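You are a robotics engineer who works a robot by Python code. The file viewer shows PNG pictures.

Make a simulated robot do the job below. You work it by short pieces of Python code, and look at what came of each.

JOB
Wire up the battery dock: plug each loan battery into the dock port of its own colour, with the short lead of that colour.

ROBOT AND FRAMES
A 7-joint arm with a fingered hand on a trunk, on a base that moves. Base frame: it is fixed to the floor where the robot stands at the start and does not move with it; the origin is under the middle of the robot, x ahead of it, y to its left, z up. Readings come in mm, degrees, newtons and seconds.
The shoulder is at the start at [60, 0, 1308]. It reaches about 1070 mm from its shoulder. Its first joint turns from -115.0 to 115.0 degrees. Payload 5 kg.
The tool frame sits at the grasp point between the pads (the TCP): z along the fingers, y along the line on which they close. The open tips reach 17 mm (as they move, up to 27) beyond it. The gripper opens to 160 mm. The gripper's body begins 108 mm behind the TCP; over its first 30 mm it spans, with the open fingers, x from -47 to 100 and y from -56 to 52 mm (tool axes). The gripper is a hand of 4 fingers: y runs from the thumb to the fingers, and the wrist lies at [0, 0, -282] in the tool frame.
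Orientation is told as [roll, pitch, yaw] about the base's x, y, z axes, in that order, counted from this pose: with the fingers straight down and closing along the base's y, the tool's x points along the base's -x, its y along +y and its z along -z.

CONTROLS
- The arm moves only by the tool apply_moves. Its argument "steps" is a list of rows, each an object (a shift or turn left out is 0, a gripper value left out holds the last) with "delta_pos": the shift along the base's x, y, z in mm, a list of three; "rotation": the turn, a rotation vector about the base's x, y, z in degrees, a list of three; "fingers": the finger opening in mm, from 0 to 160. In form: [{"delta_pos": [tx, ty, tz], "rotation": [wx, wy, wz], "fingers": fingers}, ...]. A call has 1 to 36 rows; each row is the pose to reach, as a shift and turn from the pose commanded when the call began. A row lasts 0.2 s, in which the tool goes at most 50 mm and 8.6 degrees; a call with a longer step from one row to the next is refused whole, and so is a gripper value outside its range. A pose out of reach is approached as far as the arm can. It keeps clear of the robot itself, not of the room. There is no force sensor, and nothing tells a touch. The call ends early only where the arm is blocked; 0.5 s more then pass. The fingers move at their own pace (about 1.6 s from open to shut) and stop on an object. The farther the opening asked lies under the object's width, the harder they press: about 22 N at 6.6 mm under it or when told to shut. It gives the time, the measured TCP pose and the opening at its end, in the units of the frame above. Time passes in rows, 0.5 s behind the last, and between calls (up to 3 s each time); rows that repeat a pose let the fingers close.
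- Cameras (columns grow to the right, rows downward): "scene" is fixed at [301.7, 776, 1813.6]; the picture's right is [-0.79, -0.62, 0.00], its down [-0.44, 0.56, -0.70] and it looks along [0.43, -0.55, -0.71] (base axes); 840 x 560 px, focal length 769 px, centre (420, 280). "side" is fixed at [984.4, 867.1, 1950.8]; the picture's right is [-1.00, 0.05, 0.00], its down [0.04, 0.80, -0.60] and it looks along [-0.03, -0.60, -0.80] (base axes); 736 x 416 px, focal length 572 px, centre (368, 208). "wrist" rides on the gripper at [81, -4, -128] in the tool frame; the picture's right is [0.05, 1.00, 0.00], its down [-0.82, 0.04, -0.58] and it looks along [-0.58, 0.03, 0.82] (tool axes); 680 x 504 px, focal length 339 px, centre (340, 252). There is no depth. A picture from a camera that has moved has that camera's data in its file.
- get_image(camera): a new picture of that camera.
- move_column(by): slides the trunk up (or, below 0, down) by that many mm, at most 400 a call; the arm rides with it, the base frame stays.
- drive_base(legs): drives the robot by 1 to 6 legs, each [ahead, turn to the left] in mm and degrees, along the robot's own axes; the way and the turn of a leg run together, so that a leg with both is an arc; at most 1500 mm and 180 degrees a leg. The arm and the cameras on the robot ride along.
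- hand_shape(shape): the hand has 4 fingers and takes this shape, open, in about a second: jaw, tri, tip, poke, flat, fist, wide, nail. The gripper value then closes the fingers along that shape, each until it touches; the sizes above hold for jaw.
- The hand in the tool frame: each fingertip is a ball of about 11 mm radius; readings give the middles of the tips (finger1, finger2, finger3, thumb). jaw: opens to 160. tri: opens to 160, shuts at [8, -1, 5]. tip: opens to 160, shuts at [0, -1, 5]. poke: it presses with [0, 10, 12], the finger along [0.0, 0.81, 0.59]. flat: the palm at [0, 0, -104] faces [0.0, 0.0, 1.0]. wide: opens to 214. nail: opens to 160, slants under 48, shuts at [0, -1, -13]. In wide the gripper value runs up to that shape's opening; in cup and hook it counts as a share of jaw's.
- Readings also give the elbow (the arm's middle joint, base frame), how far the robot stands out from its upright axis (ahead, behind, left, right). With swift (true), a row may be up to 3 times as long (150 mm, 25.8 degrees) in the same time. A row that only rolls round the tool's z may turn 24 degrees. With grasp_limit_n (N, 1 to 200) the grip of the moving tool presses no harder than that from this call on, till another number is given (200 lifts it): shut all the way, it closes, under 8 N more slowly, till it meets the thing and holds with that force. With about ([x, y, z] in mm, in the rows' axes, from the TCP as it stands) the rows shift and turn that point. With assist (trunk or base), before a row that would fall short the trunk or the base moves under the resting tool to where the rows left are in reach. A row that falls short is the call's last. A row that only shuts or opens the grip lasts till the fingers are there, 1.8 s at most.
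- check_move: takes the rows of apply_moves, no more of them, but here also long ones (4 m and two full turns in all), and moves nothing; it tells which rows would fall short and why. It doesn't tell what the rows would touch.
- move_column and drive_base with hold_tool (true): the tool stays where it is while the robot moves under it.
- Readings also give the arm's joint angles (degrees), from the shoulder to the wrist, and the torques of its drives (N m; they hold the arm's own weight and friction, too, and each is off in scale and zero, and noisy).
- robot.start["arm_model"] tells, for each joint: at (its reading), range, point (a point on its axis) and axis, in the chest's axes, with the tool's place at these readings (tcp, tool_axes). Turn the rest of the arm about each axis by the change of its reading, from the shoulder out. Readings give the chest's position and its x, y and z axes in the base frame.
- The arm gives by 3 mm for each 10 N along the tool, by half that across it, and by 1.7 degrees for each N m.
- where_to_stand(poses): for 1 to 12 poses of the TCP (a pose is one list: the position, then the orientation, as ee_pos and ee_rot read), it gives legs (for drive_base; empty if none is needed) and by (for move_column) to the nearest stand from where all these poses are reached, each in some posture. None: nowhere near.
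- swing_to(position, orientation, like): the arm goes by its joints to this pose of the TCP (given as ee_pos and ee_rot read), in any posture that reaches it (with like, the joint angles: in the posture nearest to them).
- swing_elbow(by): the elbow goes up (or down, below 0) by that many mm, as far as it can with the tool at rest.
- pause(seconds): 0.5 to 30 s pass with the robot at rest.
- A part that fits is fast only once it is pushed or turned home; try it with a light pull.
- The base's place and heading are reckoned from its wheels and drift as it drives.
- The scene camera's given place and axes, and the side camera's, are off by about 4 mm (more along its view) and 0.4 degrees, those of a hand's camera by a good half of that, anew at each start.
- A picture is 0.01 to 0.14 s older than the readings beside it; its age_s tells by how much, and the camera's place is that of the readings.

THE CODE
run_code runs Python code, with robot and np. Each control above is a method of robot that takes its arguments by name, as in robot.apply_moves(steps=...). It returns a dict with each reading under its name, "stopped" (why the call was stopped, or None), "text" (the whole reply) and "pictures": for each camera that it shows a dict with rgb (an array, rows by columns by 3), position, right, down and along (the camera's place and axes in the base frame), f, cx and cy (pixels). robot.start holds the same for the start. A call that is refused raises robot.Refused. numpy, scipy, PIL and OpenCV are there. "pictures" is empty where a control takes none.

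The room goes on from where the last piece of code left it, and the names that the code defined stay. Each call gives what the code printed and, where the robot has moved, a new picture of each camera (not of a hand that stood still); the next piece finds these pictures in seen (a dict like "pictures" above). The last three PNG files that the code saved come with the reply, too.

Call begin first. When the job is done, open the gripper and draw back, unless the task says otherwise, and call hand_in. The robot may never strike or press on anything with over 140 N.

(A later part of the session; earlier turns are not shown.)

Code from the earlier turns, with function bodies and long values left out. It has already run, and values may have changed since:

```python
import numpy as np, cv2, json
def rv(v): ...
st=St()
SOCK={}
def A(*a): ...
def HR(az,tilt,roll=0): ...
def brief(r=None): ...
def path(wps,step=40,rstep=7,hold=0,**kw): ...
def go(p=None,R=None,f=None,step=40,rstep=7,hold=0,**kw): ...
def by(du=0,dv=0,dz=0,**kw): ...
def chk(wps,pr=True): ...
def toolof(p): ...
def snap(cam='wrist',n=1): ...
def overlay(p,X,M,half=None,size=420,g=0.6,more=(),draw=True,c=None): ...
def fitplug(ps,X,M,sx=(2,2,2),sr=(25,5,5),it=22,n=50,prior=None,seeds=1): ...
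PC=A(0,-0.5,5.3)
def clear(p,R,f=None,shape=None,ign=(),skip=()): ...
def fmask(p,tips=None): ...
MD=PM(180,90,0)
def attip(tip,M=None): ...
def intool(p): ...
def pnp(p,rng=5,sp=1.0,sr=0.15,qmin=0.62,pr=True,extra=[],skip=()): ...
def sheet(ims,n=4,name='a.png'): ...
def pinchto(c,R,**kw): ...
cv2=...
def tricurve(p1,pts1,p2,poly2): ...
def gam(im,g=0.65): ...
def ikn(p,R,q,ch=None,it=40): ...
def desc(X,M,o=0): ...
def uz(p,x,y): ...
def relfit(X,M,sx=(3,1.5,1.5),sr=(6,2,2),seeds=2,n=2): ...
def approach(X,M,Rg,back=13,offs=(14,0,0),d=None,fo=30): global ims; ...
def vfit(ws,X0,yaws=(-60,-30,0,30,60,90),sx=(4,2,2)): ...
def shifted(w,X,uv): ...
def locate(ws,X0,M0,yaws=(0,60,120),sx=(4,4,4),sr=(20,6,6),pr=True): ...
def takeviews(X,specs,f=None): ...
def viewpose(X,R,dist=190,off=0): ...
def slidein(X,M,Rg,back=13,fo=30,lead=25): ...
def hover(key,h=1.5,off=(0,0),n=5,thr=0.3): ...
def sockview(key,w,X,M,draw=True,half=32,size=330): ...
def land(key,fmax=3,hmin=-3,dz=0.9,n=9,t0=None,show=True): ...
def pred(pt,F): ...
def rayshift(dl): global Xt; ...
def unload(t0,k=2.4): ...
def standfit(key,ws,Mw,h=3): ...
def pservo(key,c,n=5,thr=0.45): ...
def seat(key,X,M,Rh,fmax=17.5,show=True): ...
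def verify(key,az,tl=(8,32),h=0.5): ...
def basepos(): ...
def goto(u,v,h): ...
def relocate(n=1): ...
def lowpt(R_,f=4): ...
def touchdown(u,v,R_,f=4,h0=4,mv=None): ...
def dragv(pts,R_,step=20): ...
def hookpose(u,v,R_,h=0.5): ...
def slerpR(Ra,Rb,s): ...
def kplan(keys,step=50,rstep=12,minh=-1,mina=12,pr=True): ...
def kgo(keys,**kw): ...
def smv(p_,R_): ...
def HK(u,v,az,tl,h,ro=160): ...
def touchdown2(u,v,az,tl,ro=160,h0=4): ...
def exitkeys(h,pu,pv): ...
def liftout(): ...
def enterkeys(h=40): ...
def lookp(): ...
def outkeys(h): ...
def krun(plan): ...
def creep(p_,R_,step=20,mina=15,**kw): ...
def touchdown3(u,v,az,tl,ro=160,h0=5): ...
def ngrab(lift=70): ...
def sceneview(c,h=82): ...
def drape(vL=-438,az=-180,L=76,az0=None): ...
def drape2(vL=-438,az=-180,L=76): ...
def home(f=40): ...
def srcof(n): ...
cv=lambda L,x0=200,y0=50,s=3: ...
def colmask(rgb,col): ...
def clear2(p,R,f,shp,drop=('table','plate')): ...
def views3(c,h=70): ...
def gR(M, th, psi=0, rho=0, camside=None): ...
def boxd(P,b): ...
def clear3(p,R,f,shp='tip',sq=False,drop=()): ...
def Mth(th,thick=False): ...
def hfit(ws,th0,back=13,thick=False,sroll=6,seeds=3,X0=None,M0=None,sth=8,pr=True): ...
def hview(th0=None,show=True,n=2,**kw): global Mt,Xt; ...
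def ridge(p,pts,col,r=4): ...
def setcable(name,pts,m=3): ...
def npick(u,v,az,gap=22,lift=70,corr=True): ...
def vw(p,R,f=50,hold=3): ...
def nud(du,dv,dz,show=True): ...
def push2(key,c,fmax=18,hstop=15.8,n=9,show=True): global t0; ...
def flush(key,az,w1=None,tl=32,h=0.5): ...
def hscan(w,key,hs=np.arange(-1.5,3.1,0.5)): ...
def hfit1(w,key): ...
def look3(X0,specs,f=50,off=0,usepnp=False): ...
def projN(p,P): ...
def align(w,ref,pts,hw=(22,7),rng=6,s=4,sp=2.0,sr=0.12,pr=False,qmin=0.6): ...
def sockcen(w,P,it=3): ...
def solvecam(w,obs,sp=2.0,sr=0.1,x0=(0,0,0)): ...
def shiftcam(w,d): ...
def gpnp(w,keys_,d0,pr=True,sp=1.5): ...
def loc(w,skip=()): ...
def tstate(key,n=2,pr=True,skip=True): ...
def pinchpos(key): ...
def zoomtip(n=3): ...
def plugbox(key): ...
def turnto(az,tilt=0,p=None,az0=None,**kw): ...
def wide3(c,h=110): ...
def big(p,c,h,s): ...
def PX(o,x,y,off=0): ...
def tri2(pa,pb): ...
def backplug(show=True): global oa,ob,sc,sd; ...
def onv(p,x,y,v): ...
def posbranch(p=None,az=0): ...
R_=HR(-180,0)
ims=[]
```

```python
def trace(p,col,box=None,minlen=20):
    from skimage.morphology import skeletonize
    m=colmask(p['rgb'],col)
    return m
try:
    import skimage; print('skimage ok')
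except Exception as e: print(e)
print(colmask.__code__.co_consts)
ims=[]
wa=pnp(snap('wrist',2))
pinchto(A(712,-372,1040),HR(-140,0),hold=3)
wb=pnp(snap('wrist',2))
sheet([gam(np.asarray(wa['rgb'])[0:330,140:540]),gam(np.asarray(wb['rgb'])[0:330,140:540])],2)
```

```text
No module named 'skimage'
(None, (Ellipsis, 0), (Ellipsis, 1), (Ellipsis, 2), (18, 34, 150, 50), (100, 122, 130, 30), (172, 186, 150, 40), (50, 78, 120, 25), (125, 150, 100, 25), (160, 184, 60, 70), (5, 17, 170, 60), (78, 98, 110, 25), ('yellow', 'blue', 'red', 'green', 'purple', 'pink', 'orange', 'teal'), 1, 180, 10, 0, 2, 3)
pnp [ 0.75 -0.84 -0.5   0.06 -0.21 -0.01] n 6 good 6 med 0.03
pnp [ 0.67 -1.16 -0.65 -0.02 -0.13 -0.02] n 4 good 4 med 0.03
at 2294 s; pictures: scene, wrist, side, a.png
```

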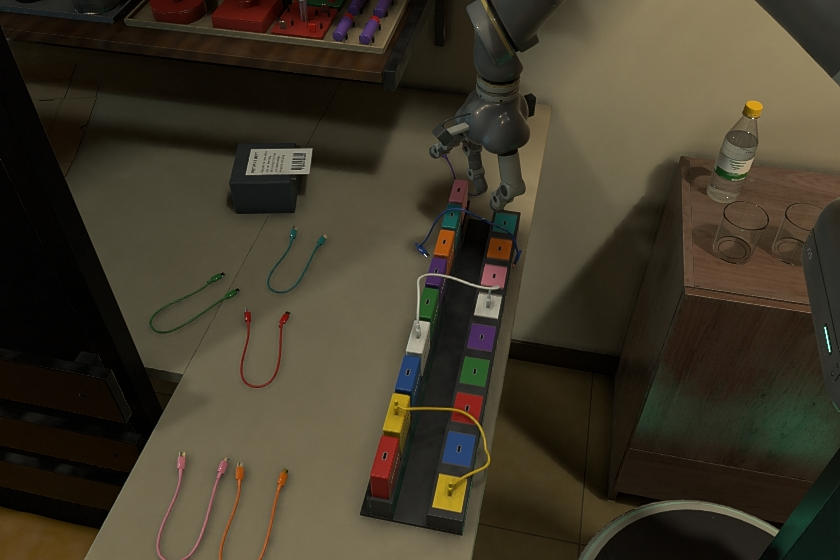

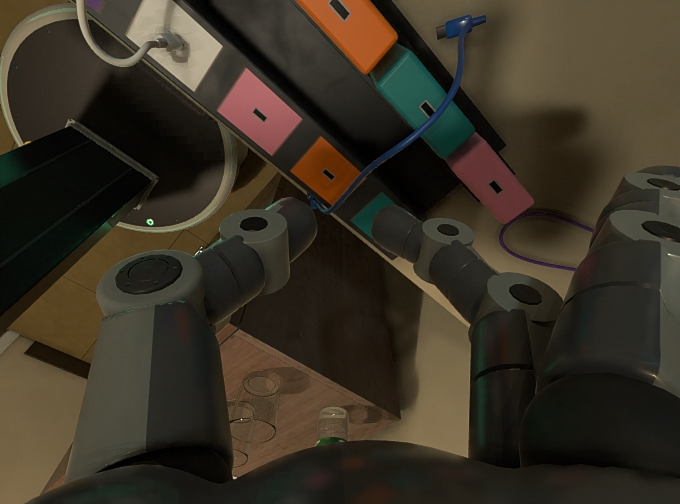

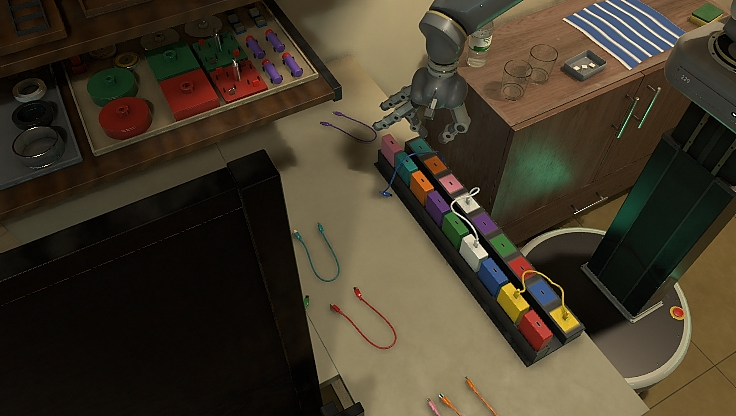

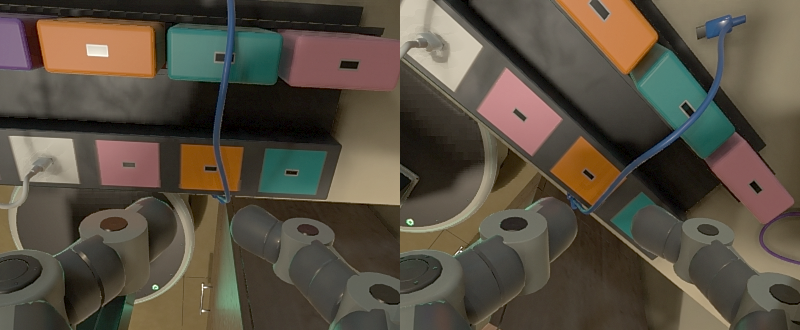

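```python
def hull3(views,col,box,res=1.5,dil=None):
    g=np.stack(np.meshgrid(*[np.arange(box[2*i],box[2*i+1],res) for i in range(3)],indexing='ij'),-1).reshape(-1,3)
    for k,p in enumerate(views):
        m=(colmask(p['rgb'],col)>0).astype(np.uint8)
        d=dil[k] if dil else (1 if p['f']<400 else 2)
        if d: m=cv2.dilate(m,np.ones((2*d+1,2*d+1),np.uint8))
        uv=np.round(projN(p,g)).astype(int); H_,W_=m.shape
        ok=(uv[:,0]>=0)&(uv[:,0]<W_)&(uv[:,1]>=0)&(uv[:,1]<H_)
        keep=np.zeros(len(g),bool); keep[ok]=m[uv[ok,1],uv[ok,0]]>0
        g=g[keep]
    return g
def slices(g,ax,vals,hw=2):
    out=[]
    for x in vals:
        s=g[np.abs(g[:,ax]-x)<hw]
        if len(s): out.append(s.mean(0)); print(np.round(s.mean(0),1),len(s),np.round(s.std(0),1))
    return out
sc=snap('scene',2)
g=hull3([wa,wb,sc],'blue',(640,850,-420,-340,880,1020),dil=(0,0,2))
_=slices(g,0,range(660,840,12))
```

```text
[ 661.  -388.5  917. ] 3 [0.  2.1 3.9]
[ 744.4 -378.   988.9] 12 [0.7 0.  2.8]
[ 756.1 -378.4  995.8] 19 [0.7 0.8 4.1]
[ 768.4 -380.6  990.5] 14 [0.7 0.7 2.3]
[ 780.3 -381.4  984.9] 32 [0.7 1.2 5. ]
[ 792.2 -381.8  970. ] 20 [0.8 0.8 3. ]
at 2294 s; pictures: none, as the robot has not moved
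```

```python
P3=tricurve(wa,np.array([(362,90),(359,110),(357.5,130),(358,150),(360,170),(364,188)],float),wb,np.array([(441,113),(415,135),(390,153),(366,172),(350,190),(335,207)],float))
```

```text
[362.  90.] [ 759.2 -379.   994.5] 0.04
[359. 110.] [ 749.  -378.4  991.7] 0.0
[357.5 130. ] [ 737.2 -378.8  986.1] 0.03
[358. 150.] [ 723.  -380.6  977.1] 0.03
[360. 170.] [ 708.5 -383.2  972. ] 0.05
[364. 188.] [ 691.  -388.1  960.7] 0.0
at 2294 s; pictures: none, as the robot has not moved
```

```python
ims=[]
def cablepinch(c,R_,lim=9):
    pinchto(c+A(0,0,36),R_,f=22); pinchto(c,R_,hold=3,step=12,tol=0)
    w=pnp(snap('wrist',2),pr=False); tp,tR=toolof(w); e=c-(tp+tR@PC); by(*np.clip(e,-3,3),hold=2,tol=0)
    go(f=0,hold=5,tol=0,grasp_limit_n=4); go(f=0,hold=2,tol=0,grasp_limit_n=lim); print('gap',st.r['finger_gap'])
pinchto(A(712,-378,1030),HR(-180,0))
cablepinch(A(712,-382.5,973),HR(-180,0))
pinchto(A(702,-380,1003),R_,step=8); pinchto(A(686,-379,1000),R_,step=8,hold=3)
views3(A(750,-375,950),h=70)
pinchto(A(686,-379,970),R_,step=8); pinchto(A(696,-379,955),R_,step=6,hold=3,tol=0)
views3(A(750,-375,950),h=70)
sheet(ims,3)
```

```text
gap 0.0
at 2308 s; pictures: scene, wrist, side, a.png
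```

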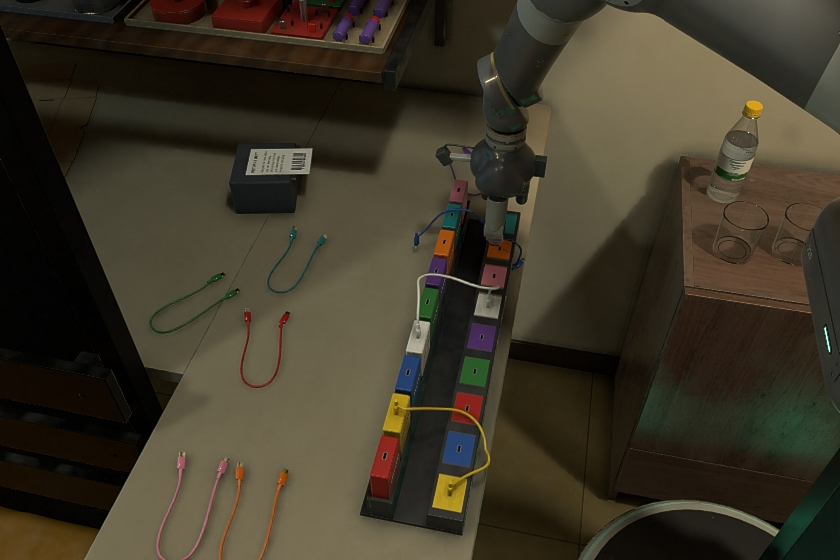

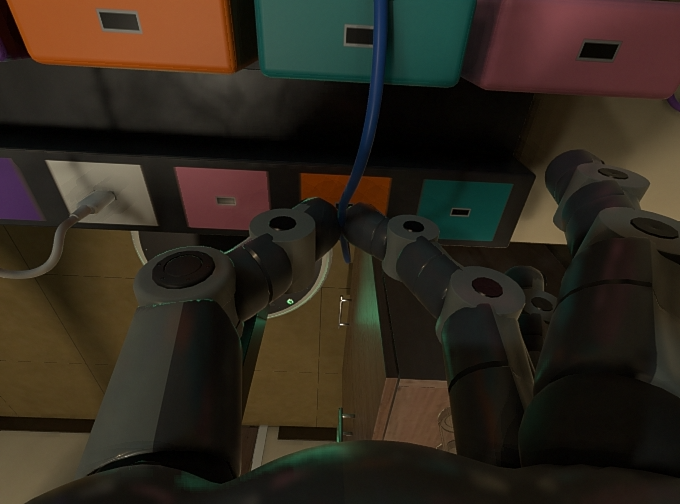

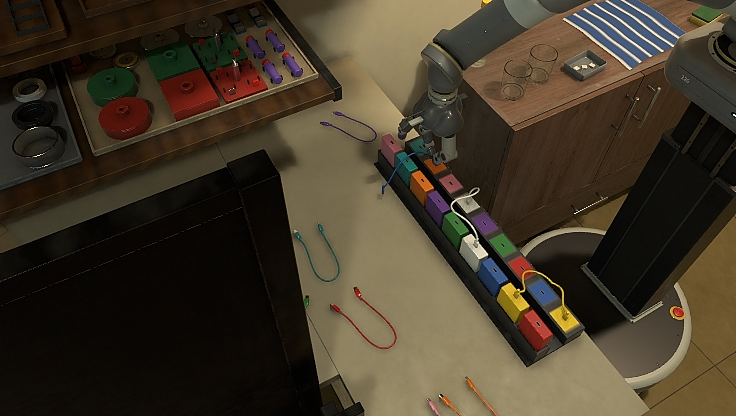

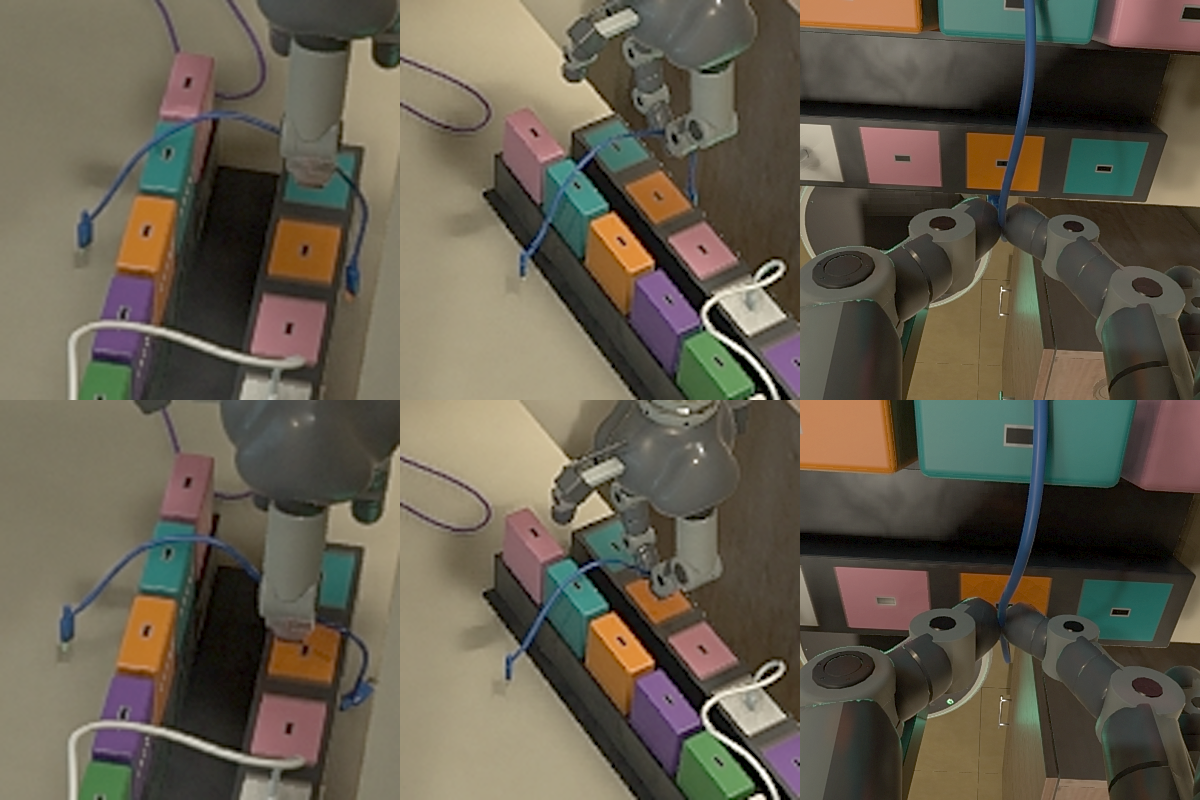

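```python
ims=[]
pinchto(A(680,-379,995),R_,step=8); pinchto(A(660,-379,990),R_,step=8,hold=3)
views3(A(750,-375,950),h=70)
pinchto(A(660,-379,952),R_,step=8,hold=1); pinchto(A(678,-379,943),R_,step=6,hold=3,tol=0)
views3(A(750,-375,950),h=70)
sheet(ims,3)
```

```text
at 2314 s; pictures: scene, wrist, side, a.png
```

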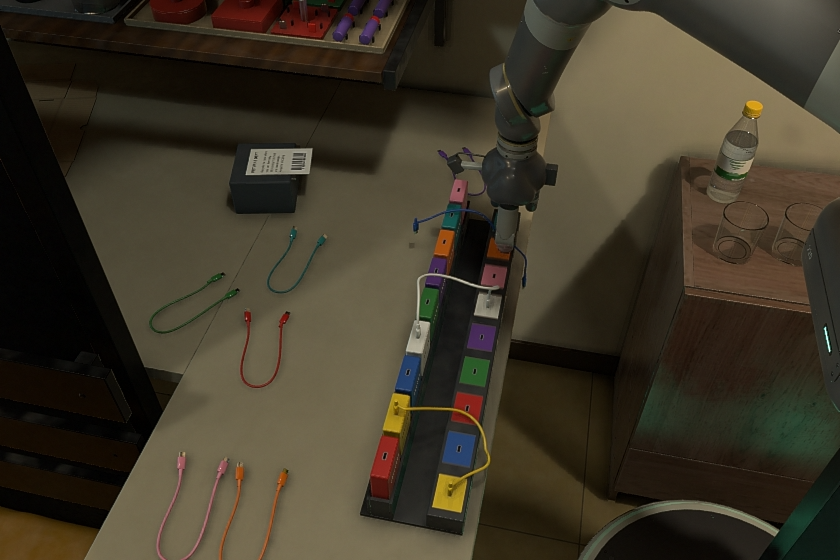

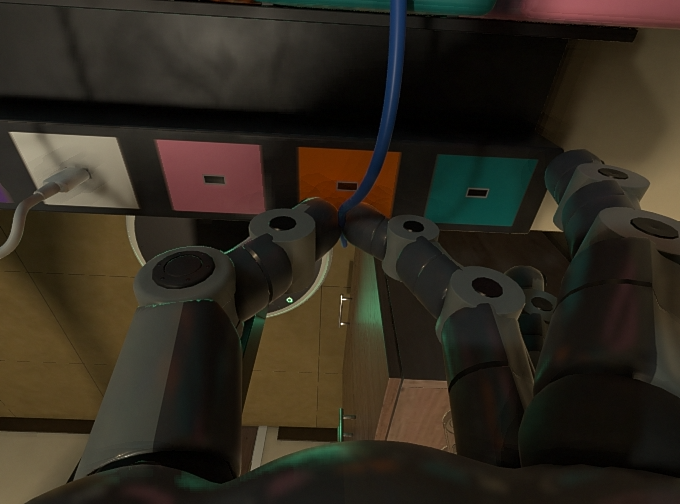

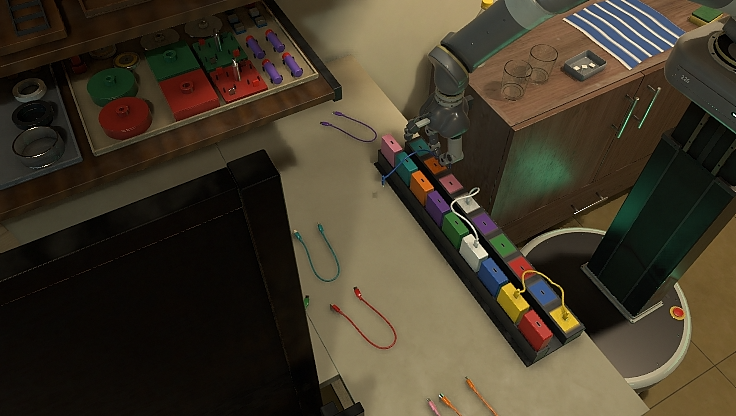

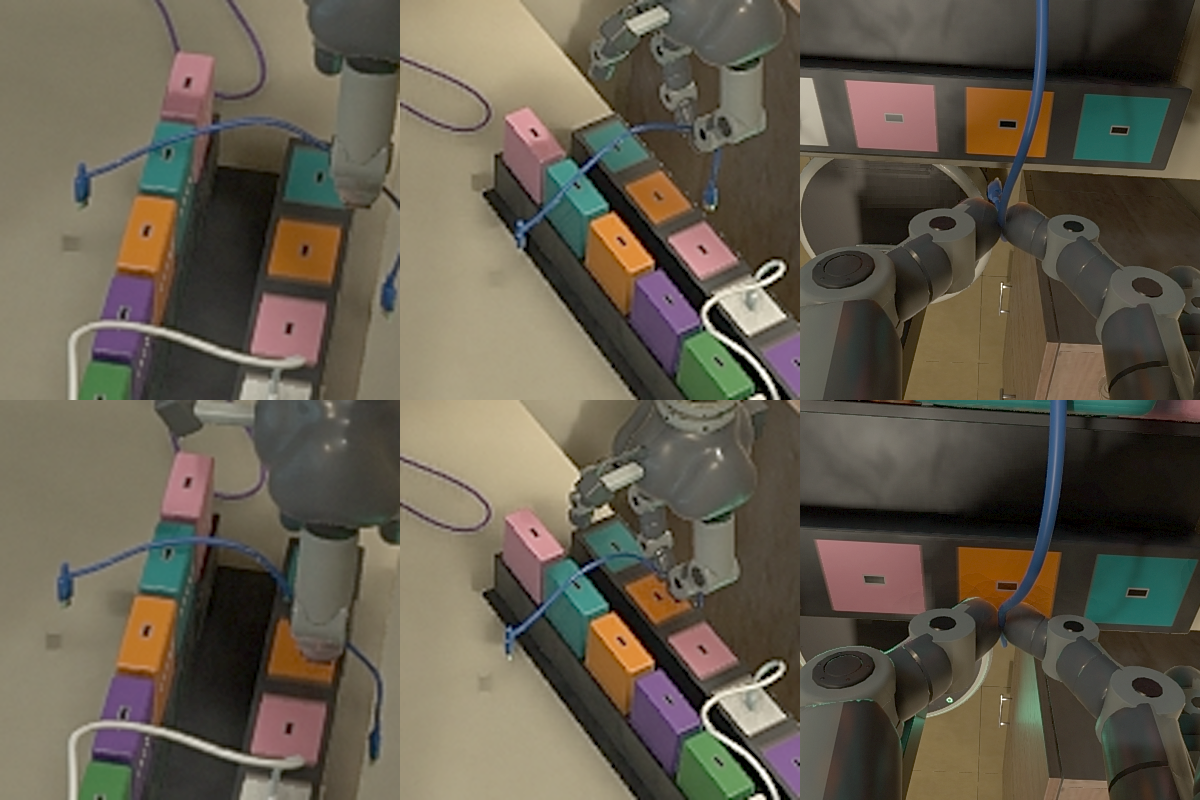

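```python
ims=[]
pinchto(A(682,-379,943),R_,step=6,hold=1,tol=0)
go(f=24,hold=6,tol=0)
by(0,0,100,step=15,hold=2,tol=0)
backplug(); sheet(ims,2)
```

```text
at 2318 s; pictures: scene, wrist, side, a.png
```

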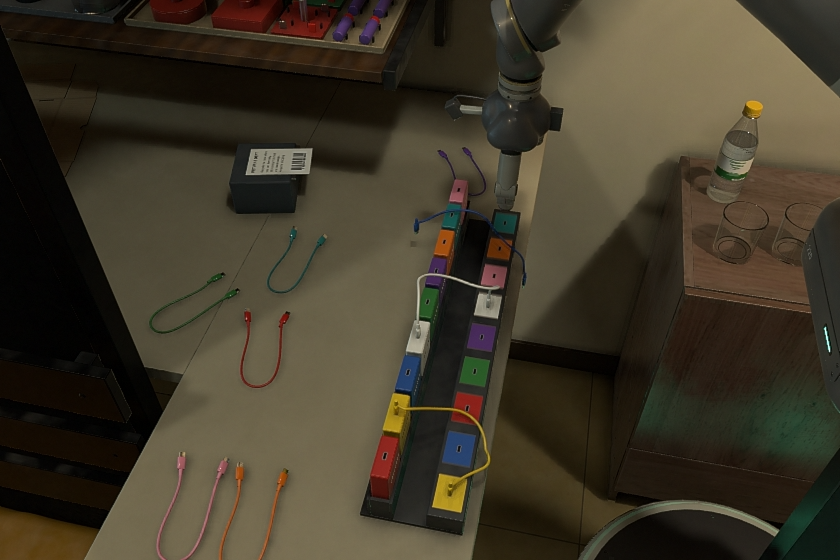

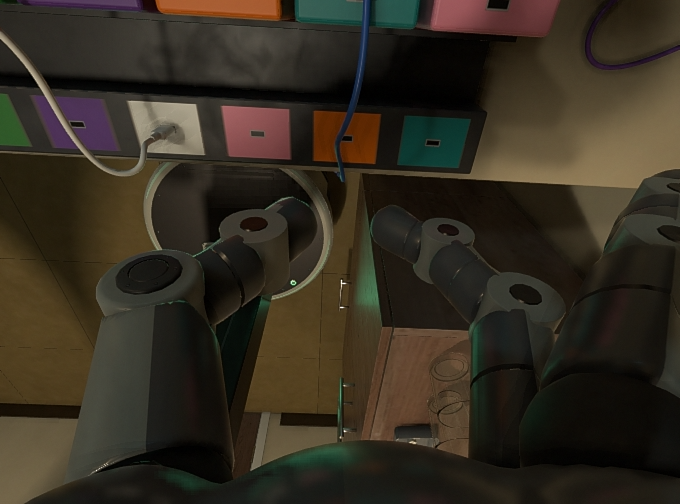

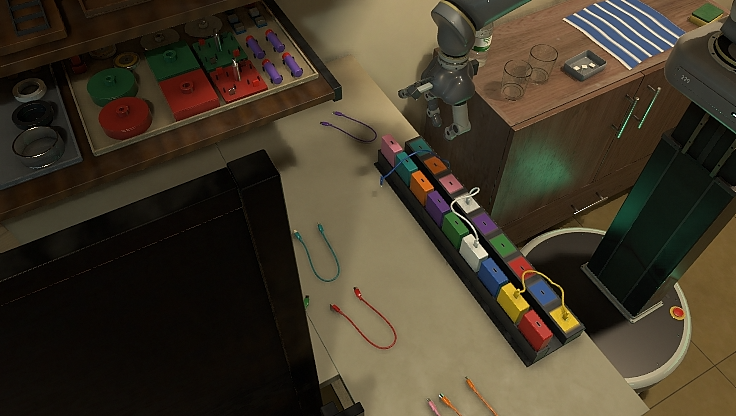

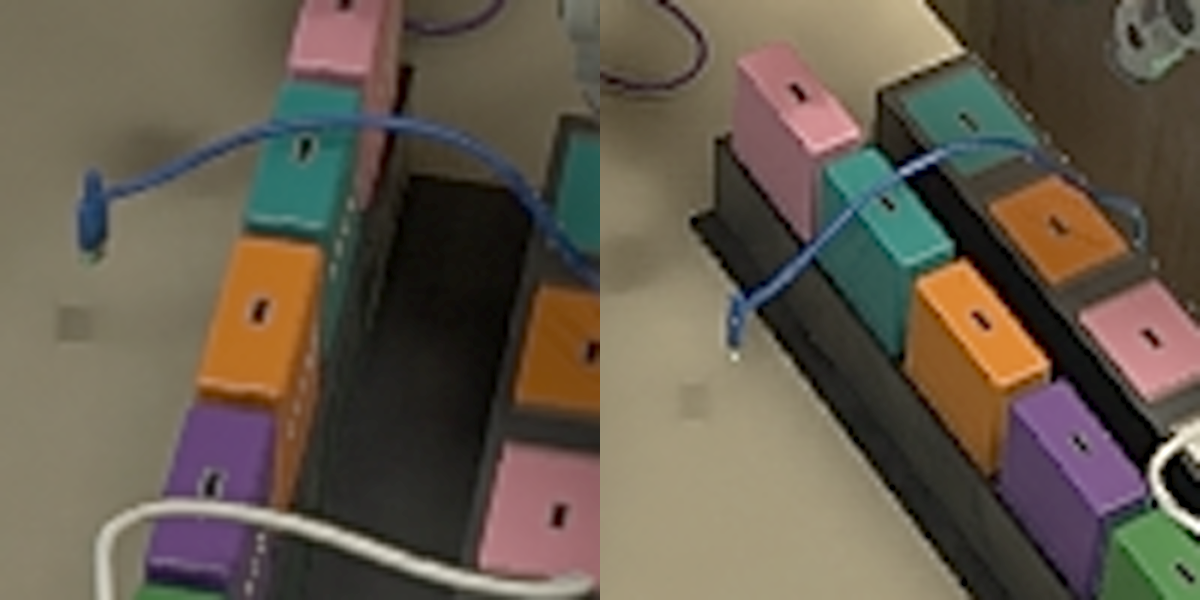

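```python
ims=[]
Xg=tri2((93,250),(737,343))[0]; print(Xg)
go(A(800,-330,1060),HR(-150,5),f=50)
ws=look3(Xg,[(-130,15,200),(-85,20,200),(-45,10,200)],usepnp=True)
X,M,w2_=locate(ws,Xg,MD,yaws=(0,45,90,135),sx=(3,3,3))
for w_ in w2_: ims.append(overlay(w_,X,M,size=400)); print(w_.get('good'))
sheet(ims,3); brief()
```

```text
[ 834.03 -387.09  924.67]
skip -85 20 (-13.3, 'th', 'bats')
skip -45 10 (-16.3, 'th', 'bats')
locate s 0.44 X [1118.7  -14.  1354.3] lean [21.2 -1.7] yaw -19.2 ray res [0.0] alt yaw [' -19.2', ' -19.2']
1
t 2321.4 at [ 854.3 -363.   961.4] err [-0.7 -1.8  1.3] rerr [-0.  -0.2  0. ] gap 50.4 q [  4  78 -33  56   4  68  -5] elb [ 608. -124. 1429.]
at 2321 s; pictures: scene, wrist, side, a.png
```

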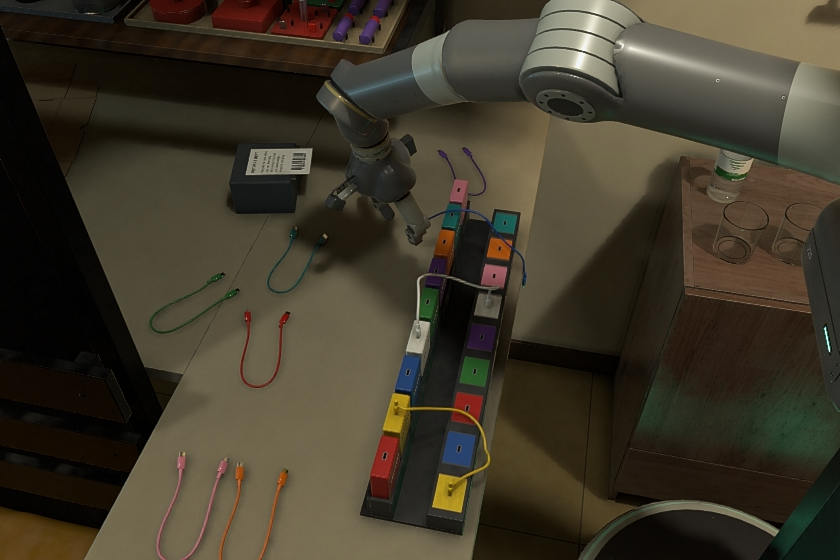

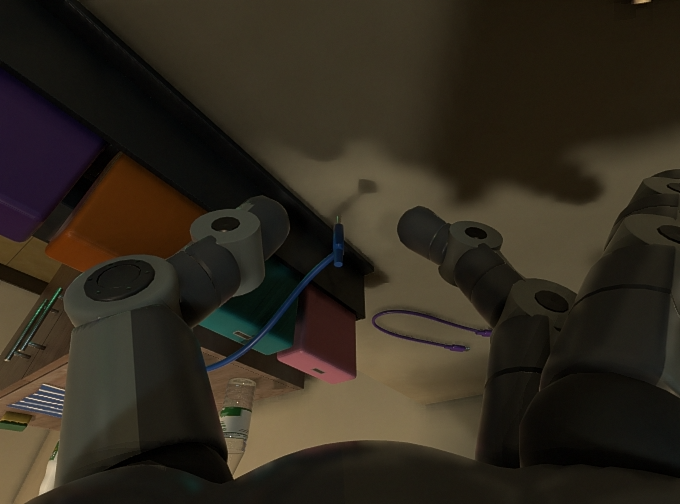

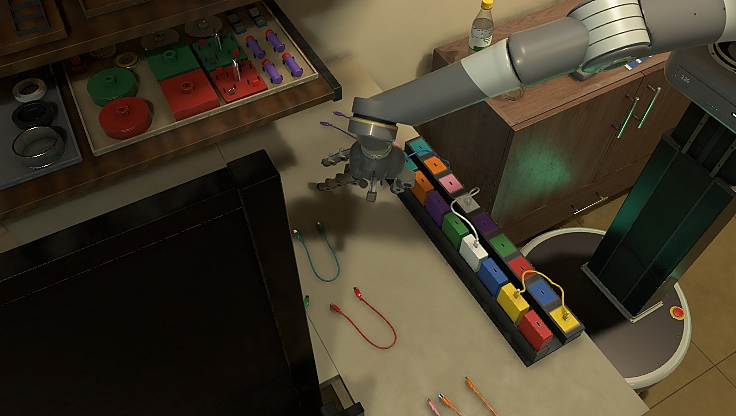

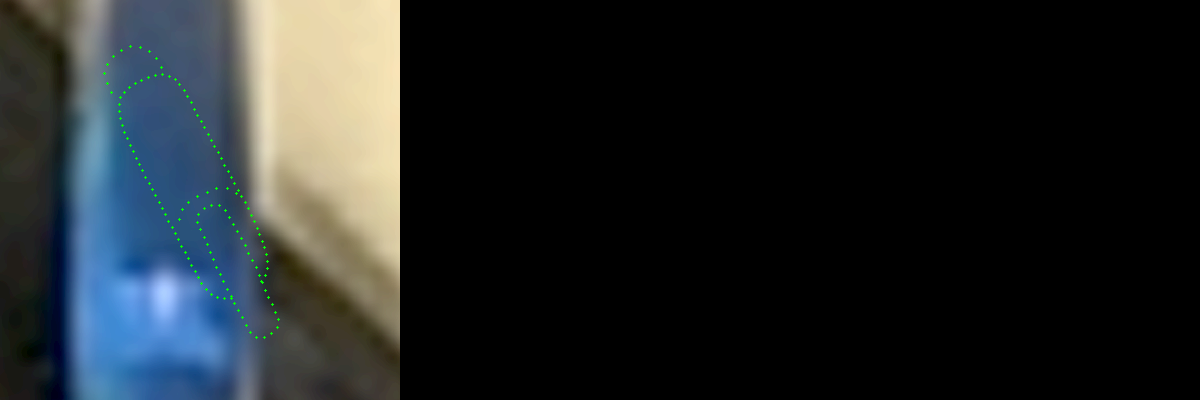

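```python
ims=[]
ws=ws+look3(Xg,[(-165,8,200),(-100,12,260)],usepnp=False)
X,M,w2_=locate(ws,Xg,MD,yaws=(0,45,90,135),sx=(3,3,3))
for w_ in w2_: ims.append(overlay(w_,X,M,size=400)); print(w_.get('good'))
sheet(ims,3); brief()
```

```text
locate s 0.66 X [ 832.  -388.   925.1] lean [0.8 0.3] yaw -29.5 ray res [0.49, 0.59, 0.76] alt yaw [' -29.5', ' -29.5']
1
None
None
t 2325.9 at [ 843.4 -314.7 1005.6] err [-0.6  0.5  0.2] rerr [0.  0.1 0.2] gap 50.4 q [  0  62 -25  77   1  51 -27] elb [ 584.  -98. 1521.]
at 2326 s; pictures: scene, wrist, side, a.png
```

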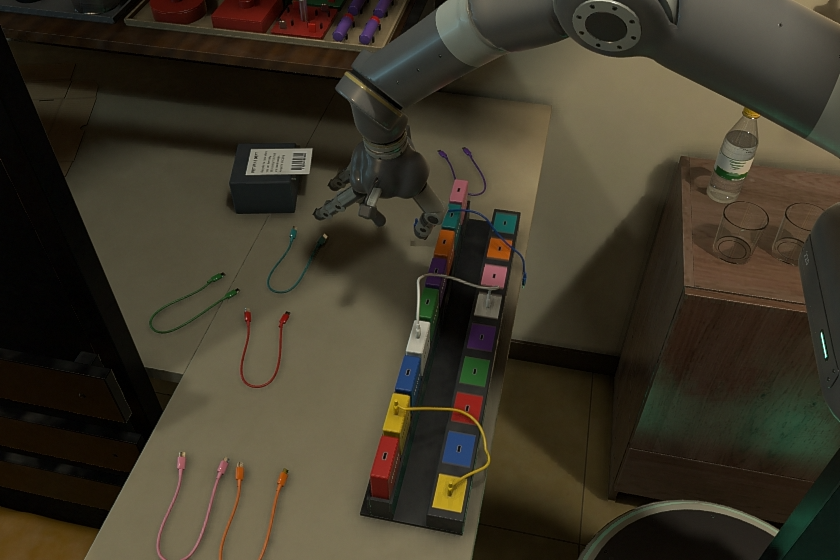

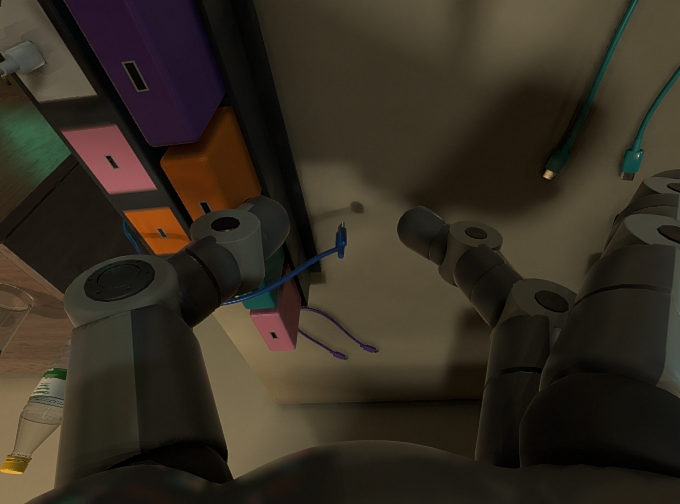

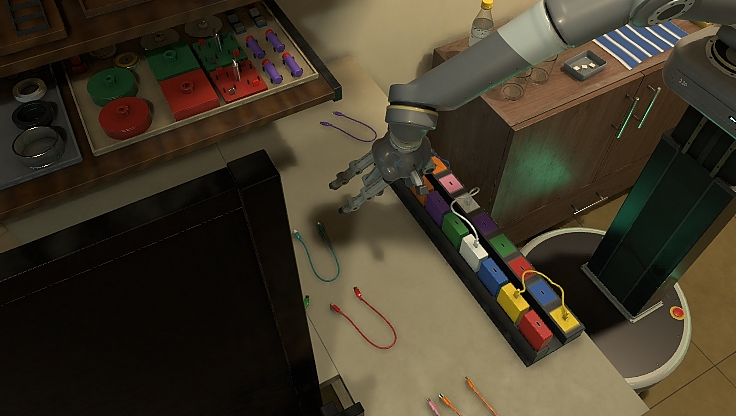

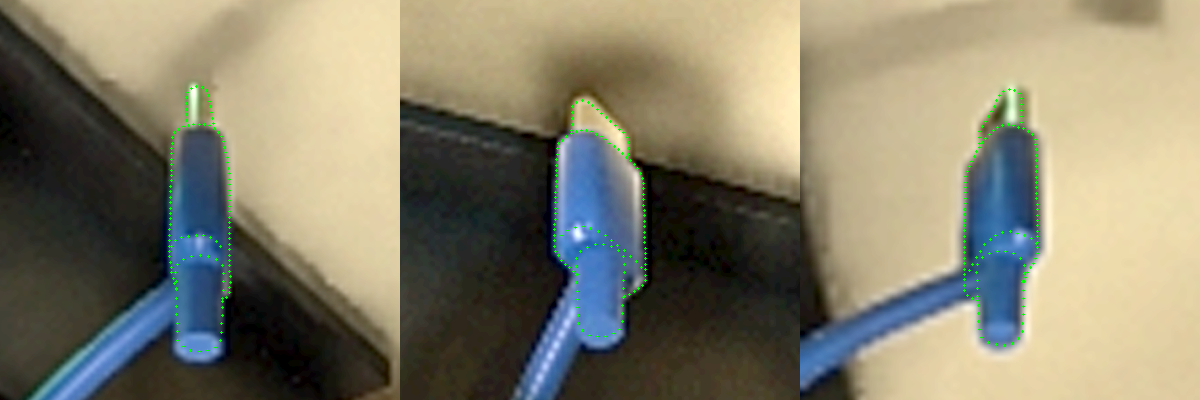

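```python
ims=[]
def grab(X,M,Rg,back=13,fo=22,thick=True,pre=None,tol=1):
    d=Rg[:,2]-M[:,0]*(Rg[:,2]@M[:,0]); d=d/np.linalg.norm(d); cg=X-M[:,0]*back
    if pre is not None: pinchto(cg-d*45+A(0,0,pre),Rg,f=fo,tol=tol)
    pinchto(cg-d*40,Rg,f=fo,tol=tol); pinchto(cg-d*20,Rg,tol=tol); pinchto(cg,Rg,hold=3,step=8,tol=tol-2)
    w=snap('wrist',2); fmask(w)
    r_=max(fitplug([w],X,M,sx=(1.2,1.2,1.2),sr=(1,0.5,0.5),seeds=1,it=14),key=lambda r:r[0])
    tp,tR=toolof(w); e=r_[1]-r_[2][:,0]*back-(tp+tR@PC)
    print('err(d,y,ax)',np.round([e@d,e@Rg[:,1],e@M[:,0]],1))
    ims.append(overlay(w,r_[1],r_[2],size=400,half=40))
    return w,e
Rg=HR(-132,18)
print(clear(X-M[:,0]*13-Rg@PC,Rg,22,'tip'))
w,e=grab(X,M,Rg,pre=25)
sheet(ims,3)
```

```text
(8.6, 'th', 'bats')
err(d,y,ax) [ 3.7 -0.2  3.2]
at 2330 s; pictures: scene, wrist, side, a.png
```

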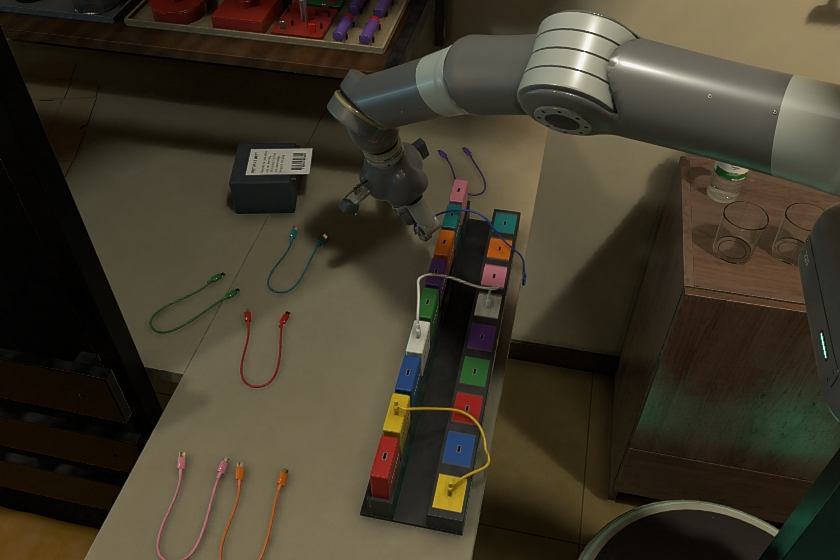

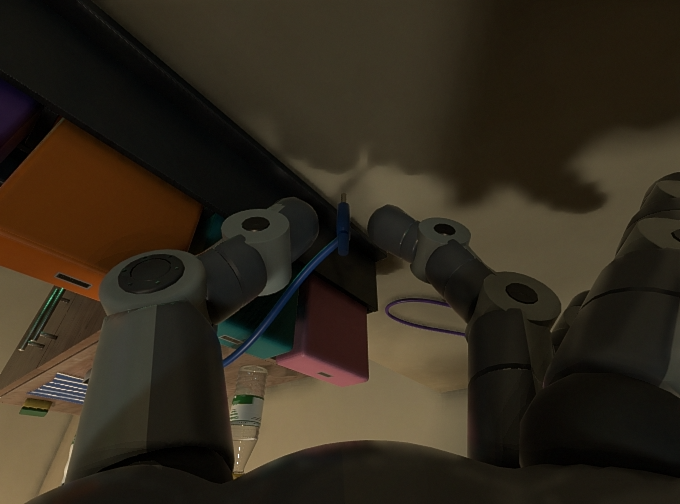

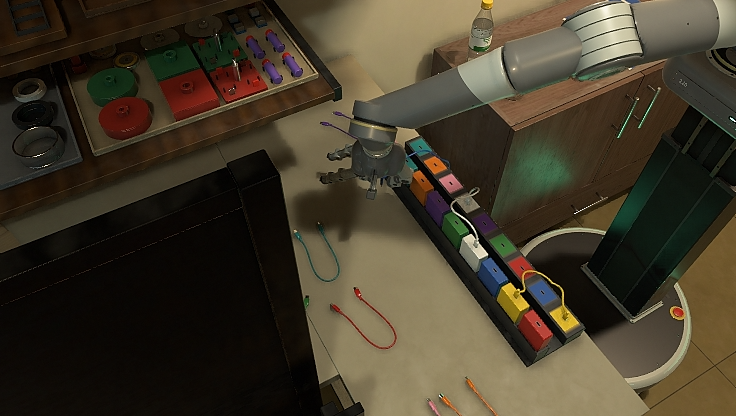

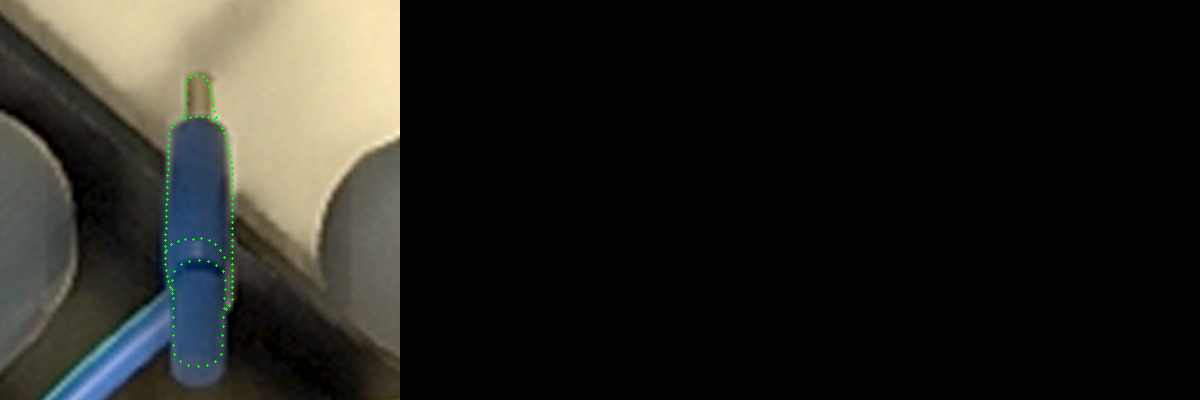

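```python
ims=[]
def shut(lims=(3,7,200),tol=-5):
    for i,l in enumerate(lims):
        go(f=0,hold=5 if i==0 else 2,tol=tol,grasp_limit_n=l); print('gap',st.r['finger_gap'],end=' ')
    print()
shut()
by(8,0,12,step=8,hold=2)
w=snap('wrist',3); fmask(w)
Xt,Mt=hfit([w],18,back=13,thick=True,sth=5)
ims.append(overlay(intool(w),Xt,Mt,size=400,half=45,c=(341,215)))
ims.append(overlay(intool(w),Xt,Mt,size=400,half=45,c=(341,215),draw=False))
sheet(ims,3)
```

```text
gap 0.1 gap 0.1 gap 0.1 
  hfit 0.433 th 22.5 side -8.4 roll -0.6 pinch in plug [-11.5   0.2  -0.2] tip [ 7.  -3.4 22.1]
  hfit 0.433 th 22.6 side -8.4 roll -1.1 pinch in plug [-11.6   0.1  -0.2] tip [ 6.9 -3.4 22.2]
  hfit 0.433 th 22.5 side -8.4 roll -1.0 pinch in plug [-11.6   0.2  -0.1] tip [ 7.  -3.4 22.2]
at 2335 s; pictures: scene, wrist, side, a.png
```

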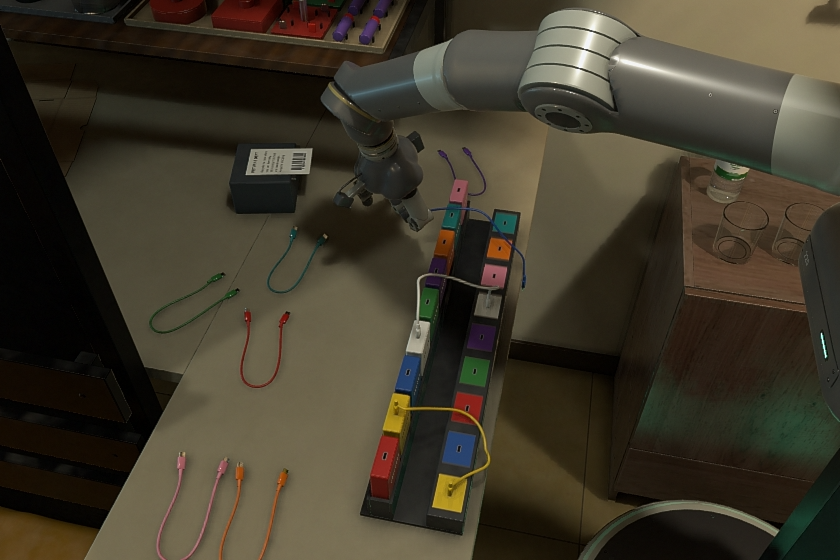

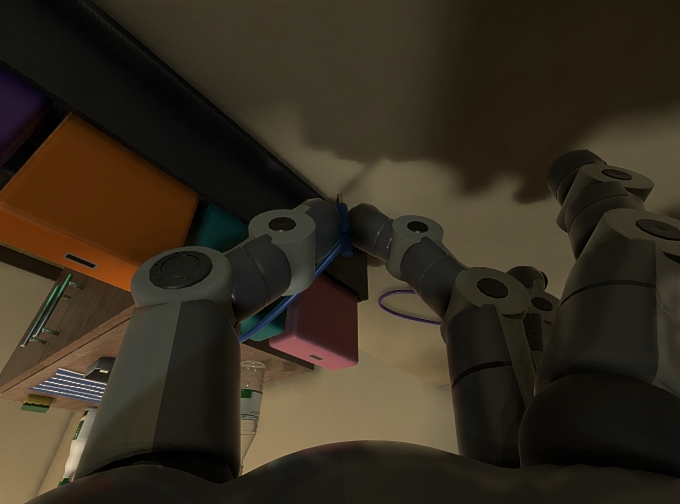

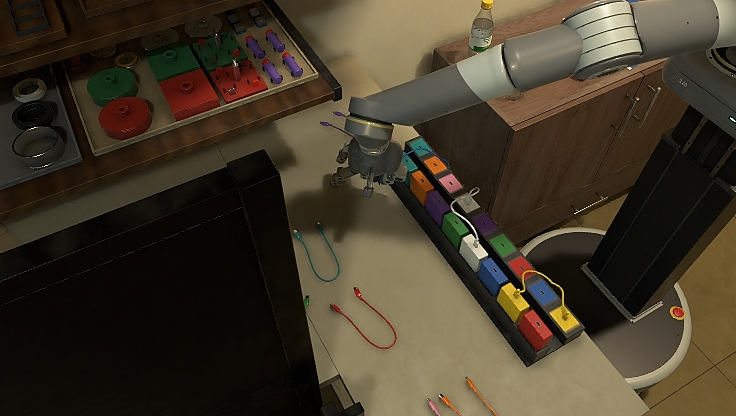

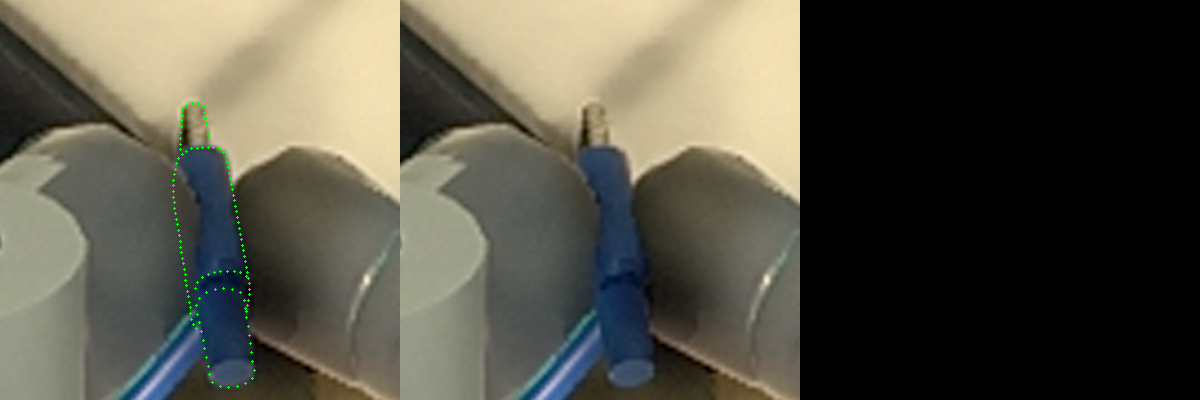

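```python
ims=[]
go(A(810,-370,1030),HR(-132,15),step=20); go(A(740,-360,1130),HR(-132,10),step=25); go(A(690,-340,1240),HR(-132,5),step=25,hold=2)
views3(A(690,-360,1080),h=110)
turnto(-20,tilt=5,p=A(625,-150,1240),step=25)
turnto(90,tilt=15,p=A(615,30,1200),step=25); go(hold=4); brief()
views3(A(620,30,1060),h=110)
sheet(ims,3)
```

```text
every row is in reach
every row is in reach
every row is in reach
every row is in reach
t 2353.9 at [ 614.8   29.4 1200.7] err [-0.2 -0.6  0.7] rerr [ 0.1 -0.  -0.1] gap 0.1 q [  57   23   70  130  -23   46 -173] elb [ 350. -200. 1720.]
at 2355 s; pictures: scene, wrist, side, a.png
```

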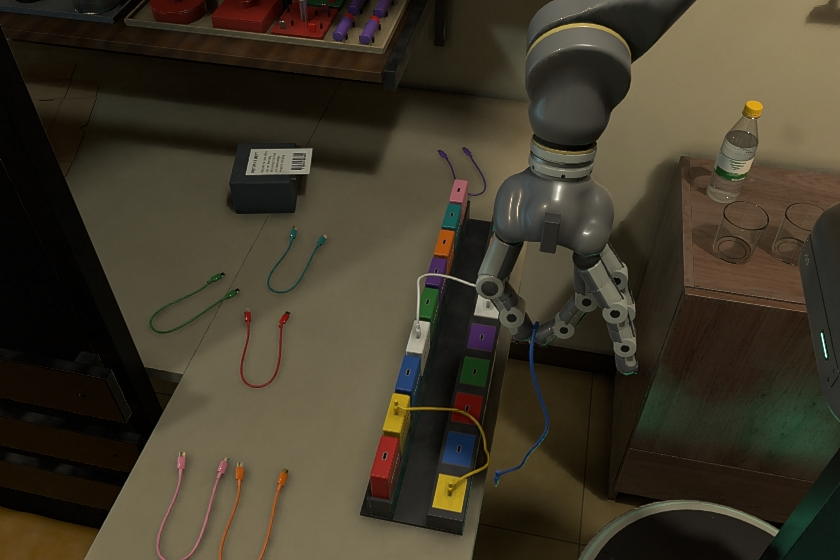

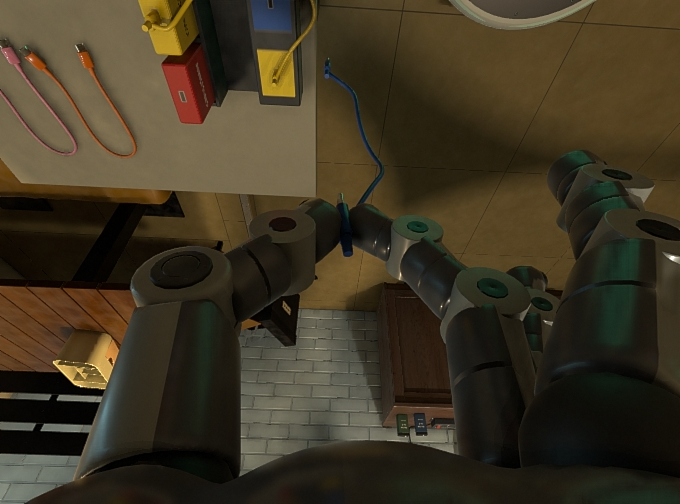

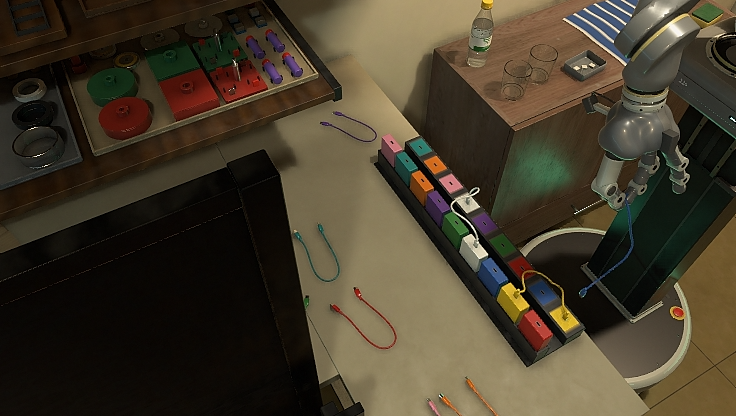

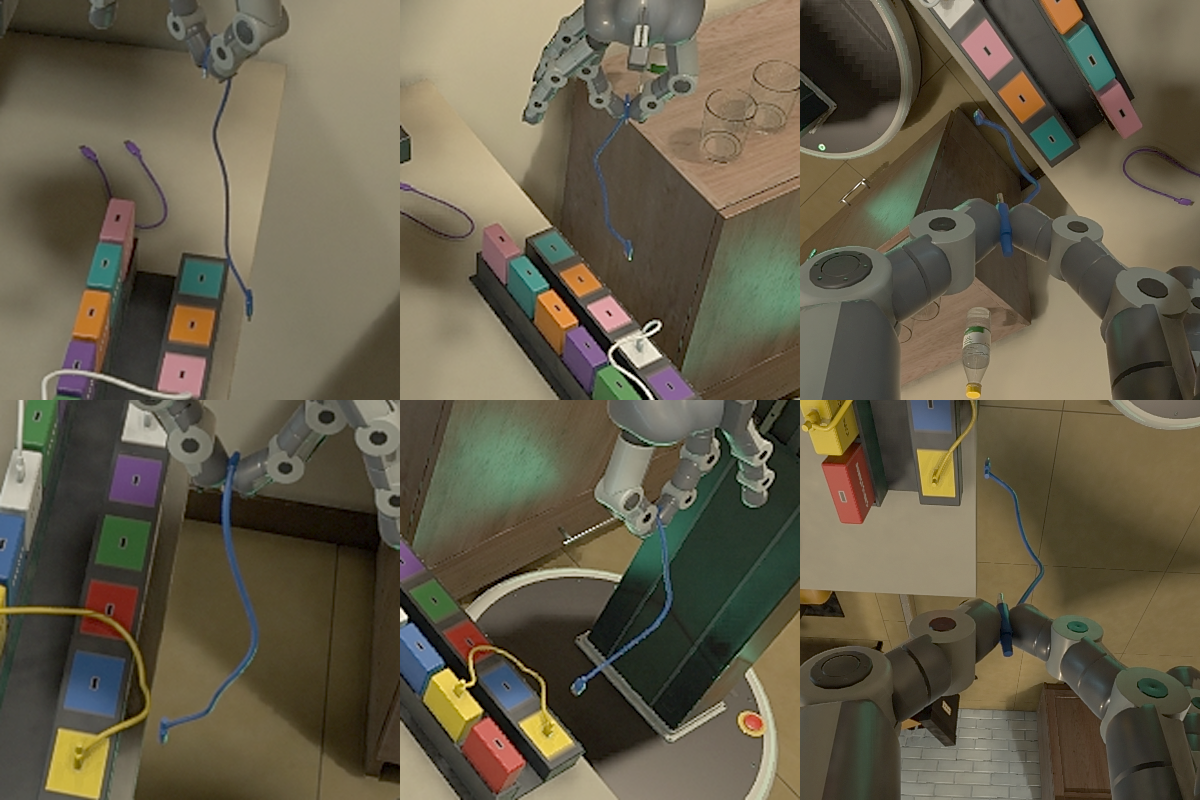

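```python
ims=[]
key='Pblue'; sk=SOCK[key]
w=snap('wrist',3); fmask(w)
Xt,Mt=hfit([w],19,back=12,thick=True,sth=4)
def pickM(az):
    best=None
    for Md in (MD,rv([0,0,180])@MD):
        R_=Md@Mt.T; s=R_[:,1]@HR(az,0)[:,1]
        if best is None or s>best[0]: best=(s,Md)
    return best[1]
MP=pickM(90)
p_,R_=attip(sk+A(0,0,40),MP); print(np.round(p_),np.round(R_[:,2],2))
wps=[(A(585,30,1190),HR(88,15)),(A(585,30,1040),HR(88,18)),(A(630,25,1000),R_),(p_,R_)]
if chk(wps):
    path(wps,step=18,hold=3); brief()
    views3(sk+A(0,0,0),h=80)
sheet(ims,3)
```

```text
hfit 0.469 th 24.2 side -7.6 roll -2.3 pinch in plug [-11.7  -0.    0.1] tip [ 7.4 -2.9 22.2]
  hfit 0.469 th 24.2 side -7.6 roll -2.3 pinch in plug [-11.7  -0.    0.1] tip [ 7.4 -2.9 22.2]
  hfit 0.469 th 24.3 side -7.5 roll -2.3 pinch in plug [-11.7  -0.    0.1] tip [ 7.4 -2.9 22.2]
[688.  15. 981.] [-0.14  0.41 -0.9 ]
every row is in reach
t 2359.7 at [688.6  14.6 981.8] err [ 0.4 -0.2  0.9] rerr [-0.  -0.2 -0. ] gap 0.1 q [  43   67   51  109  -53   44 -166] elb [ 512. -308. 1496.]
at 2360 s; pictures: scene, wrist, side, a.png
```

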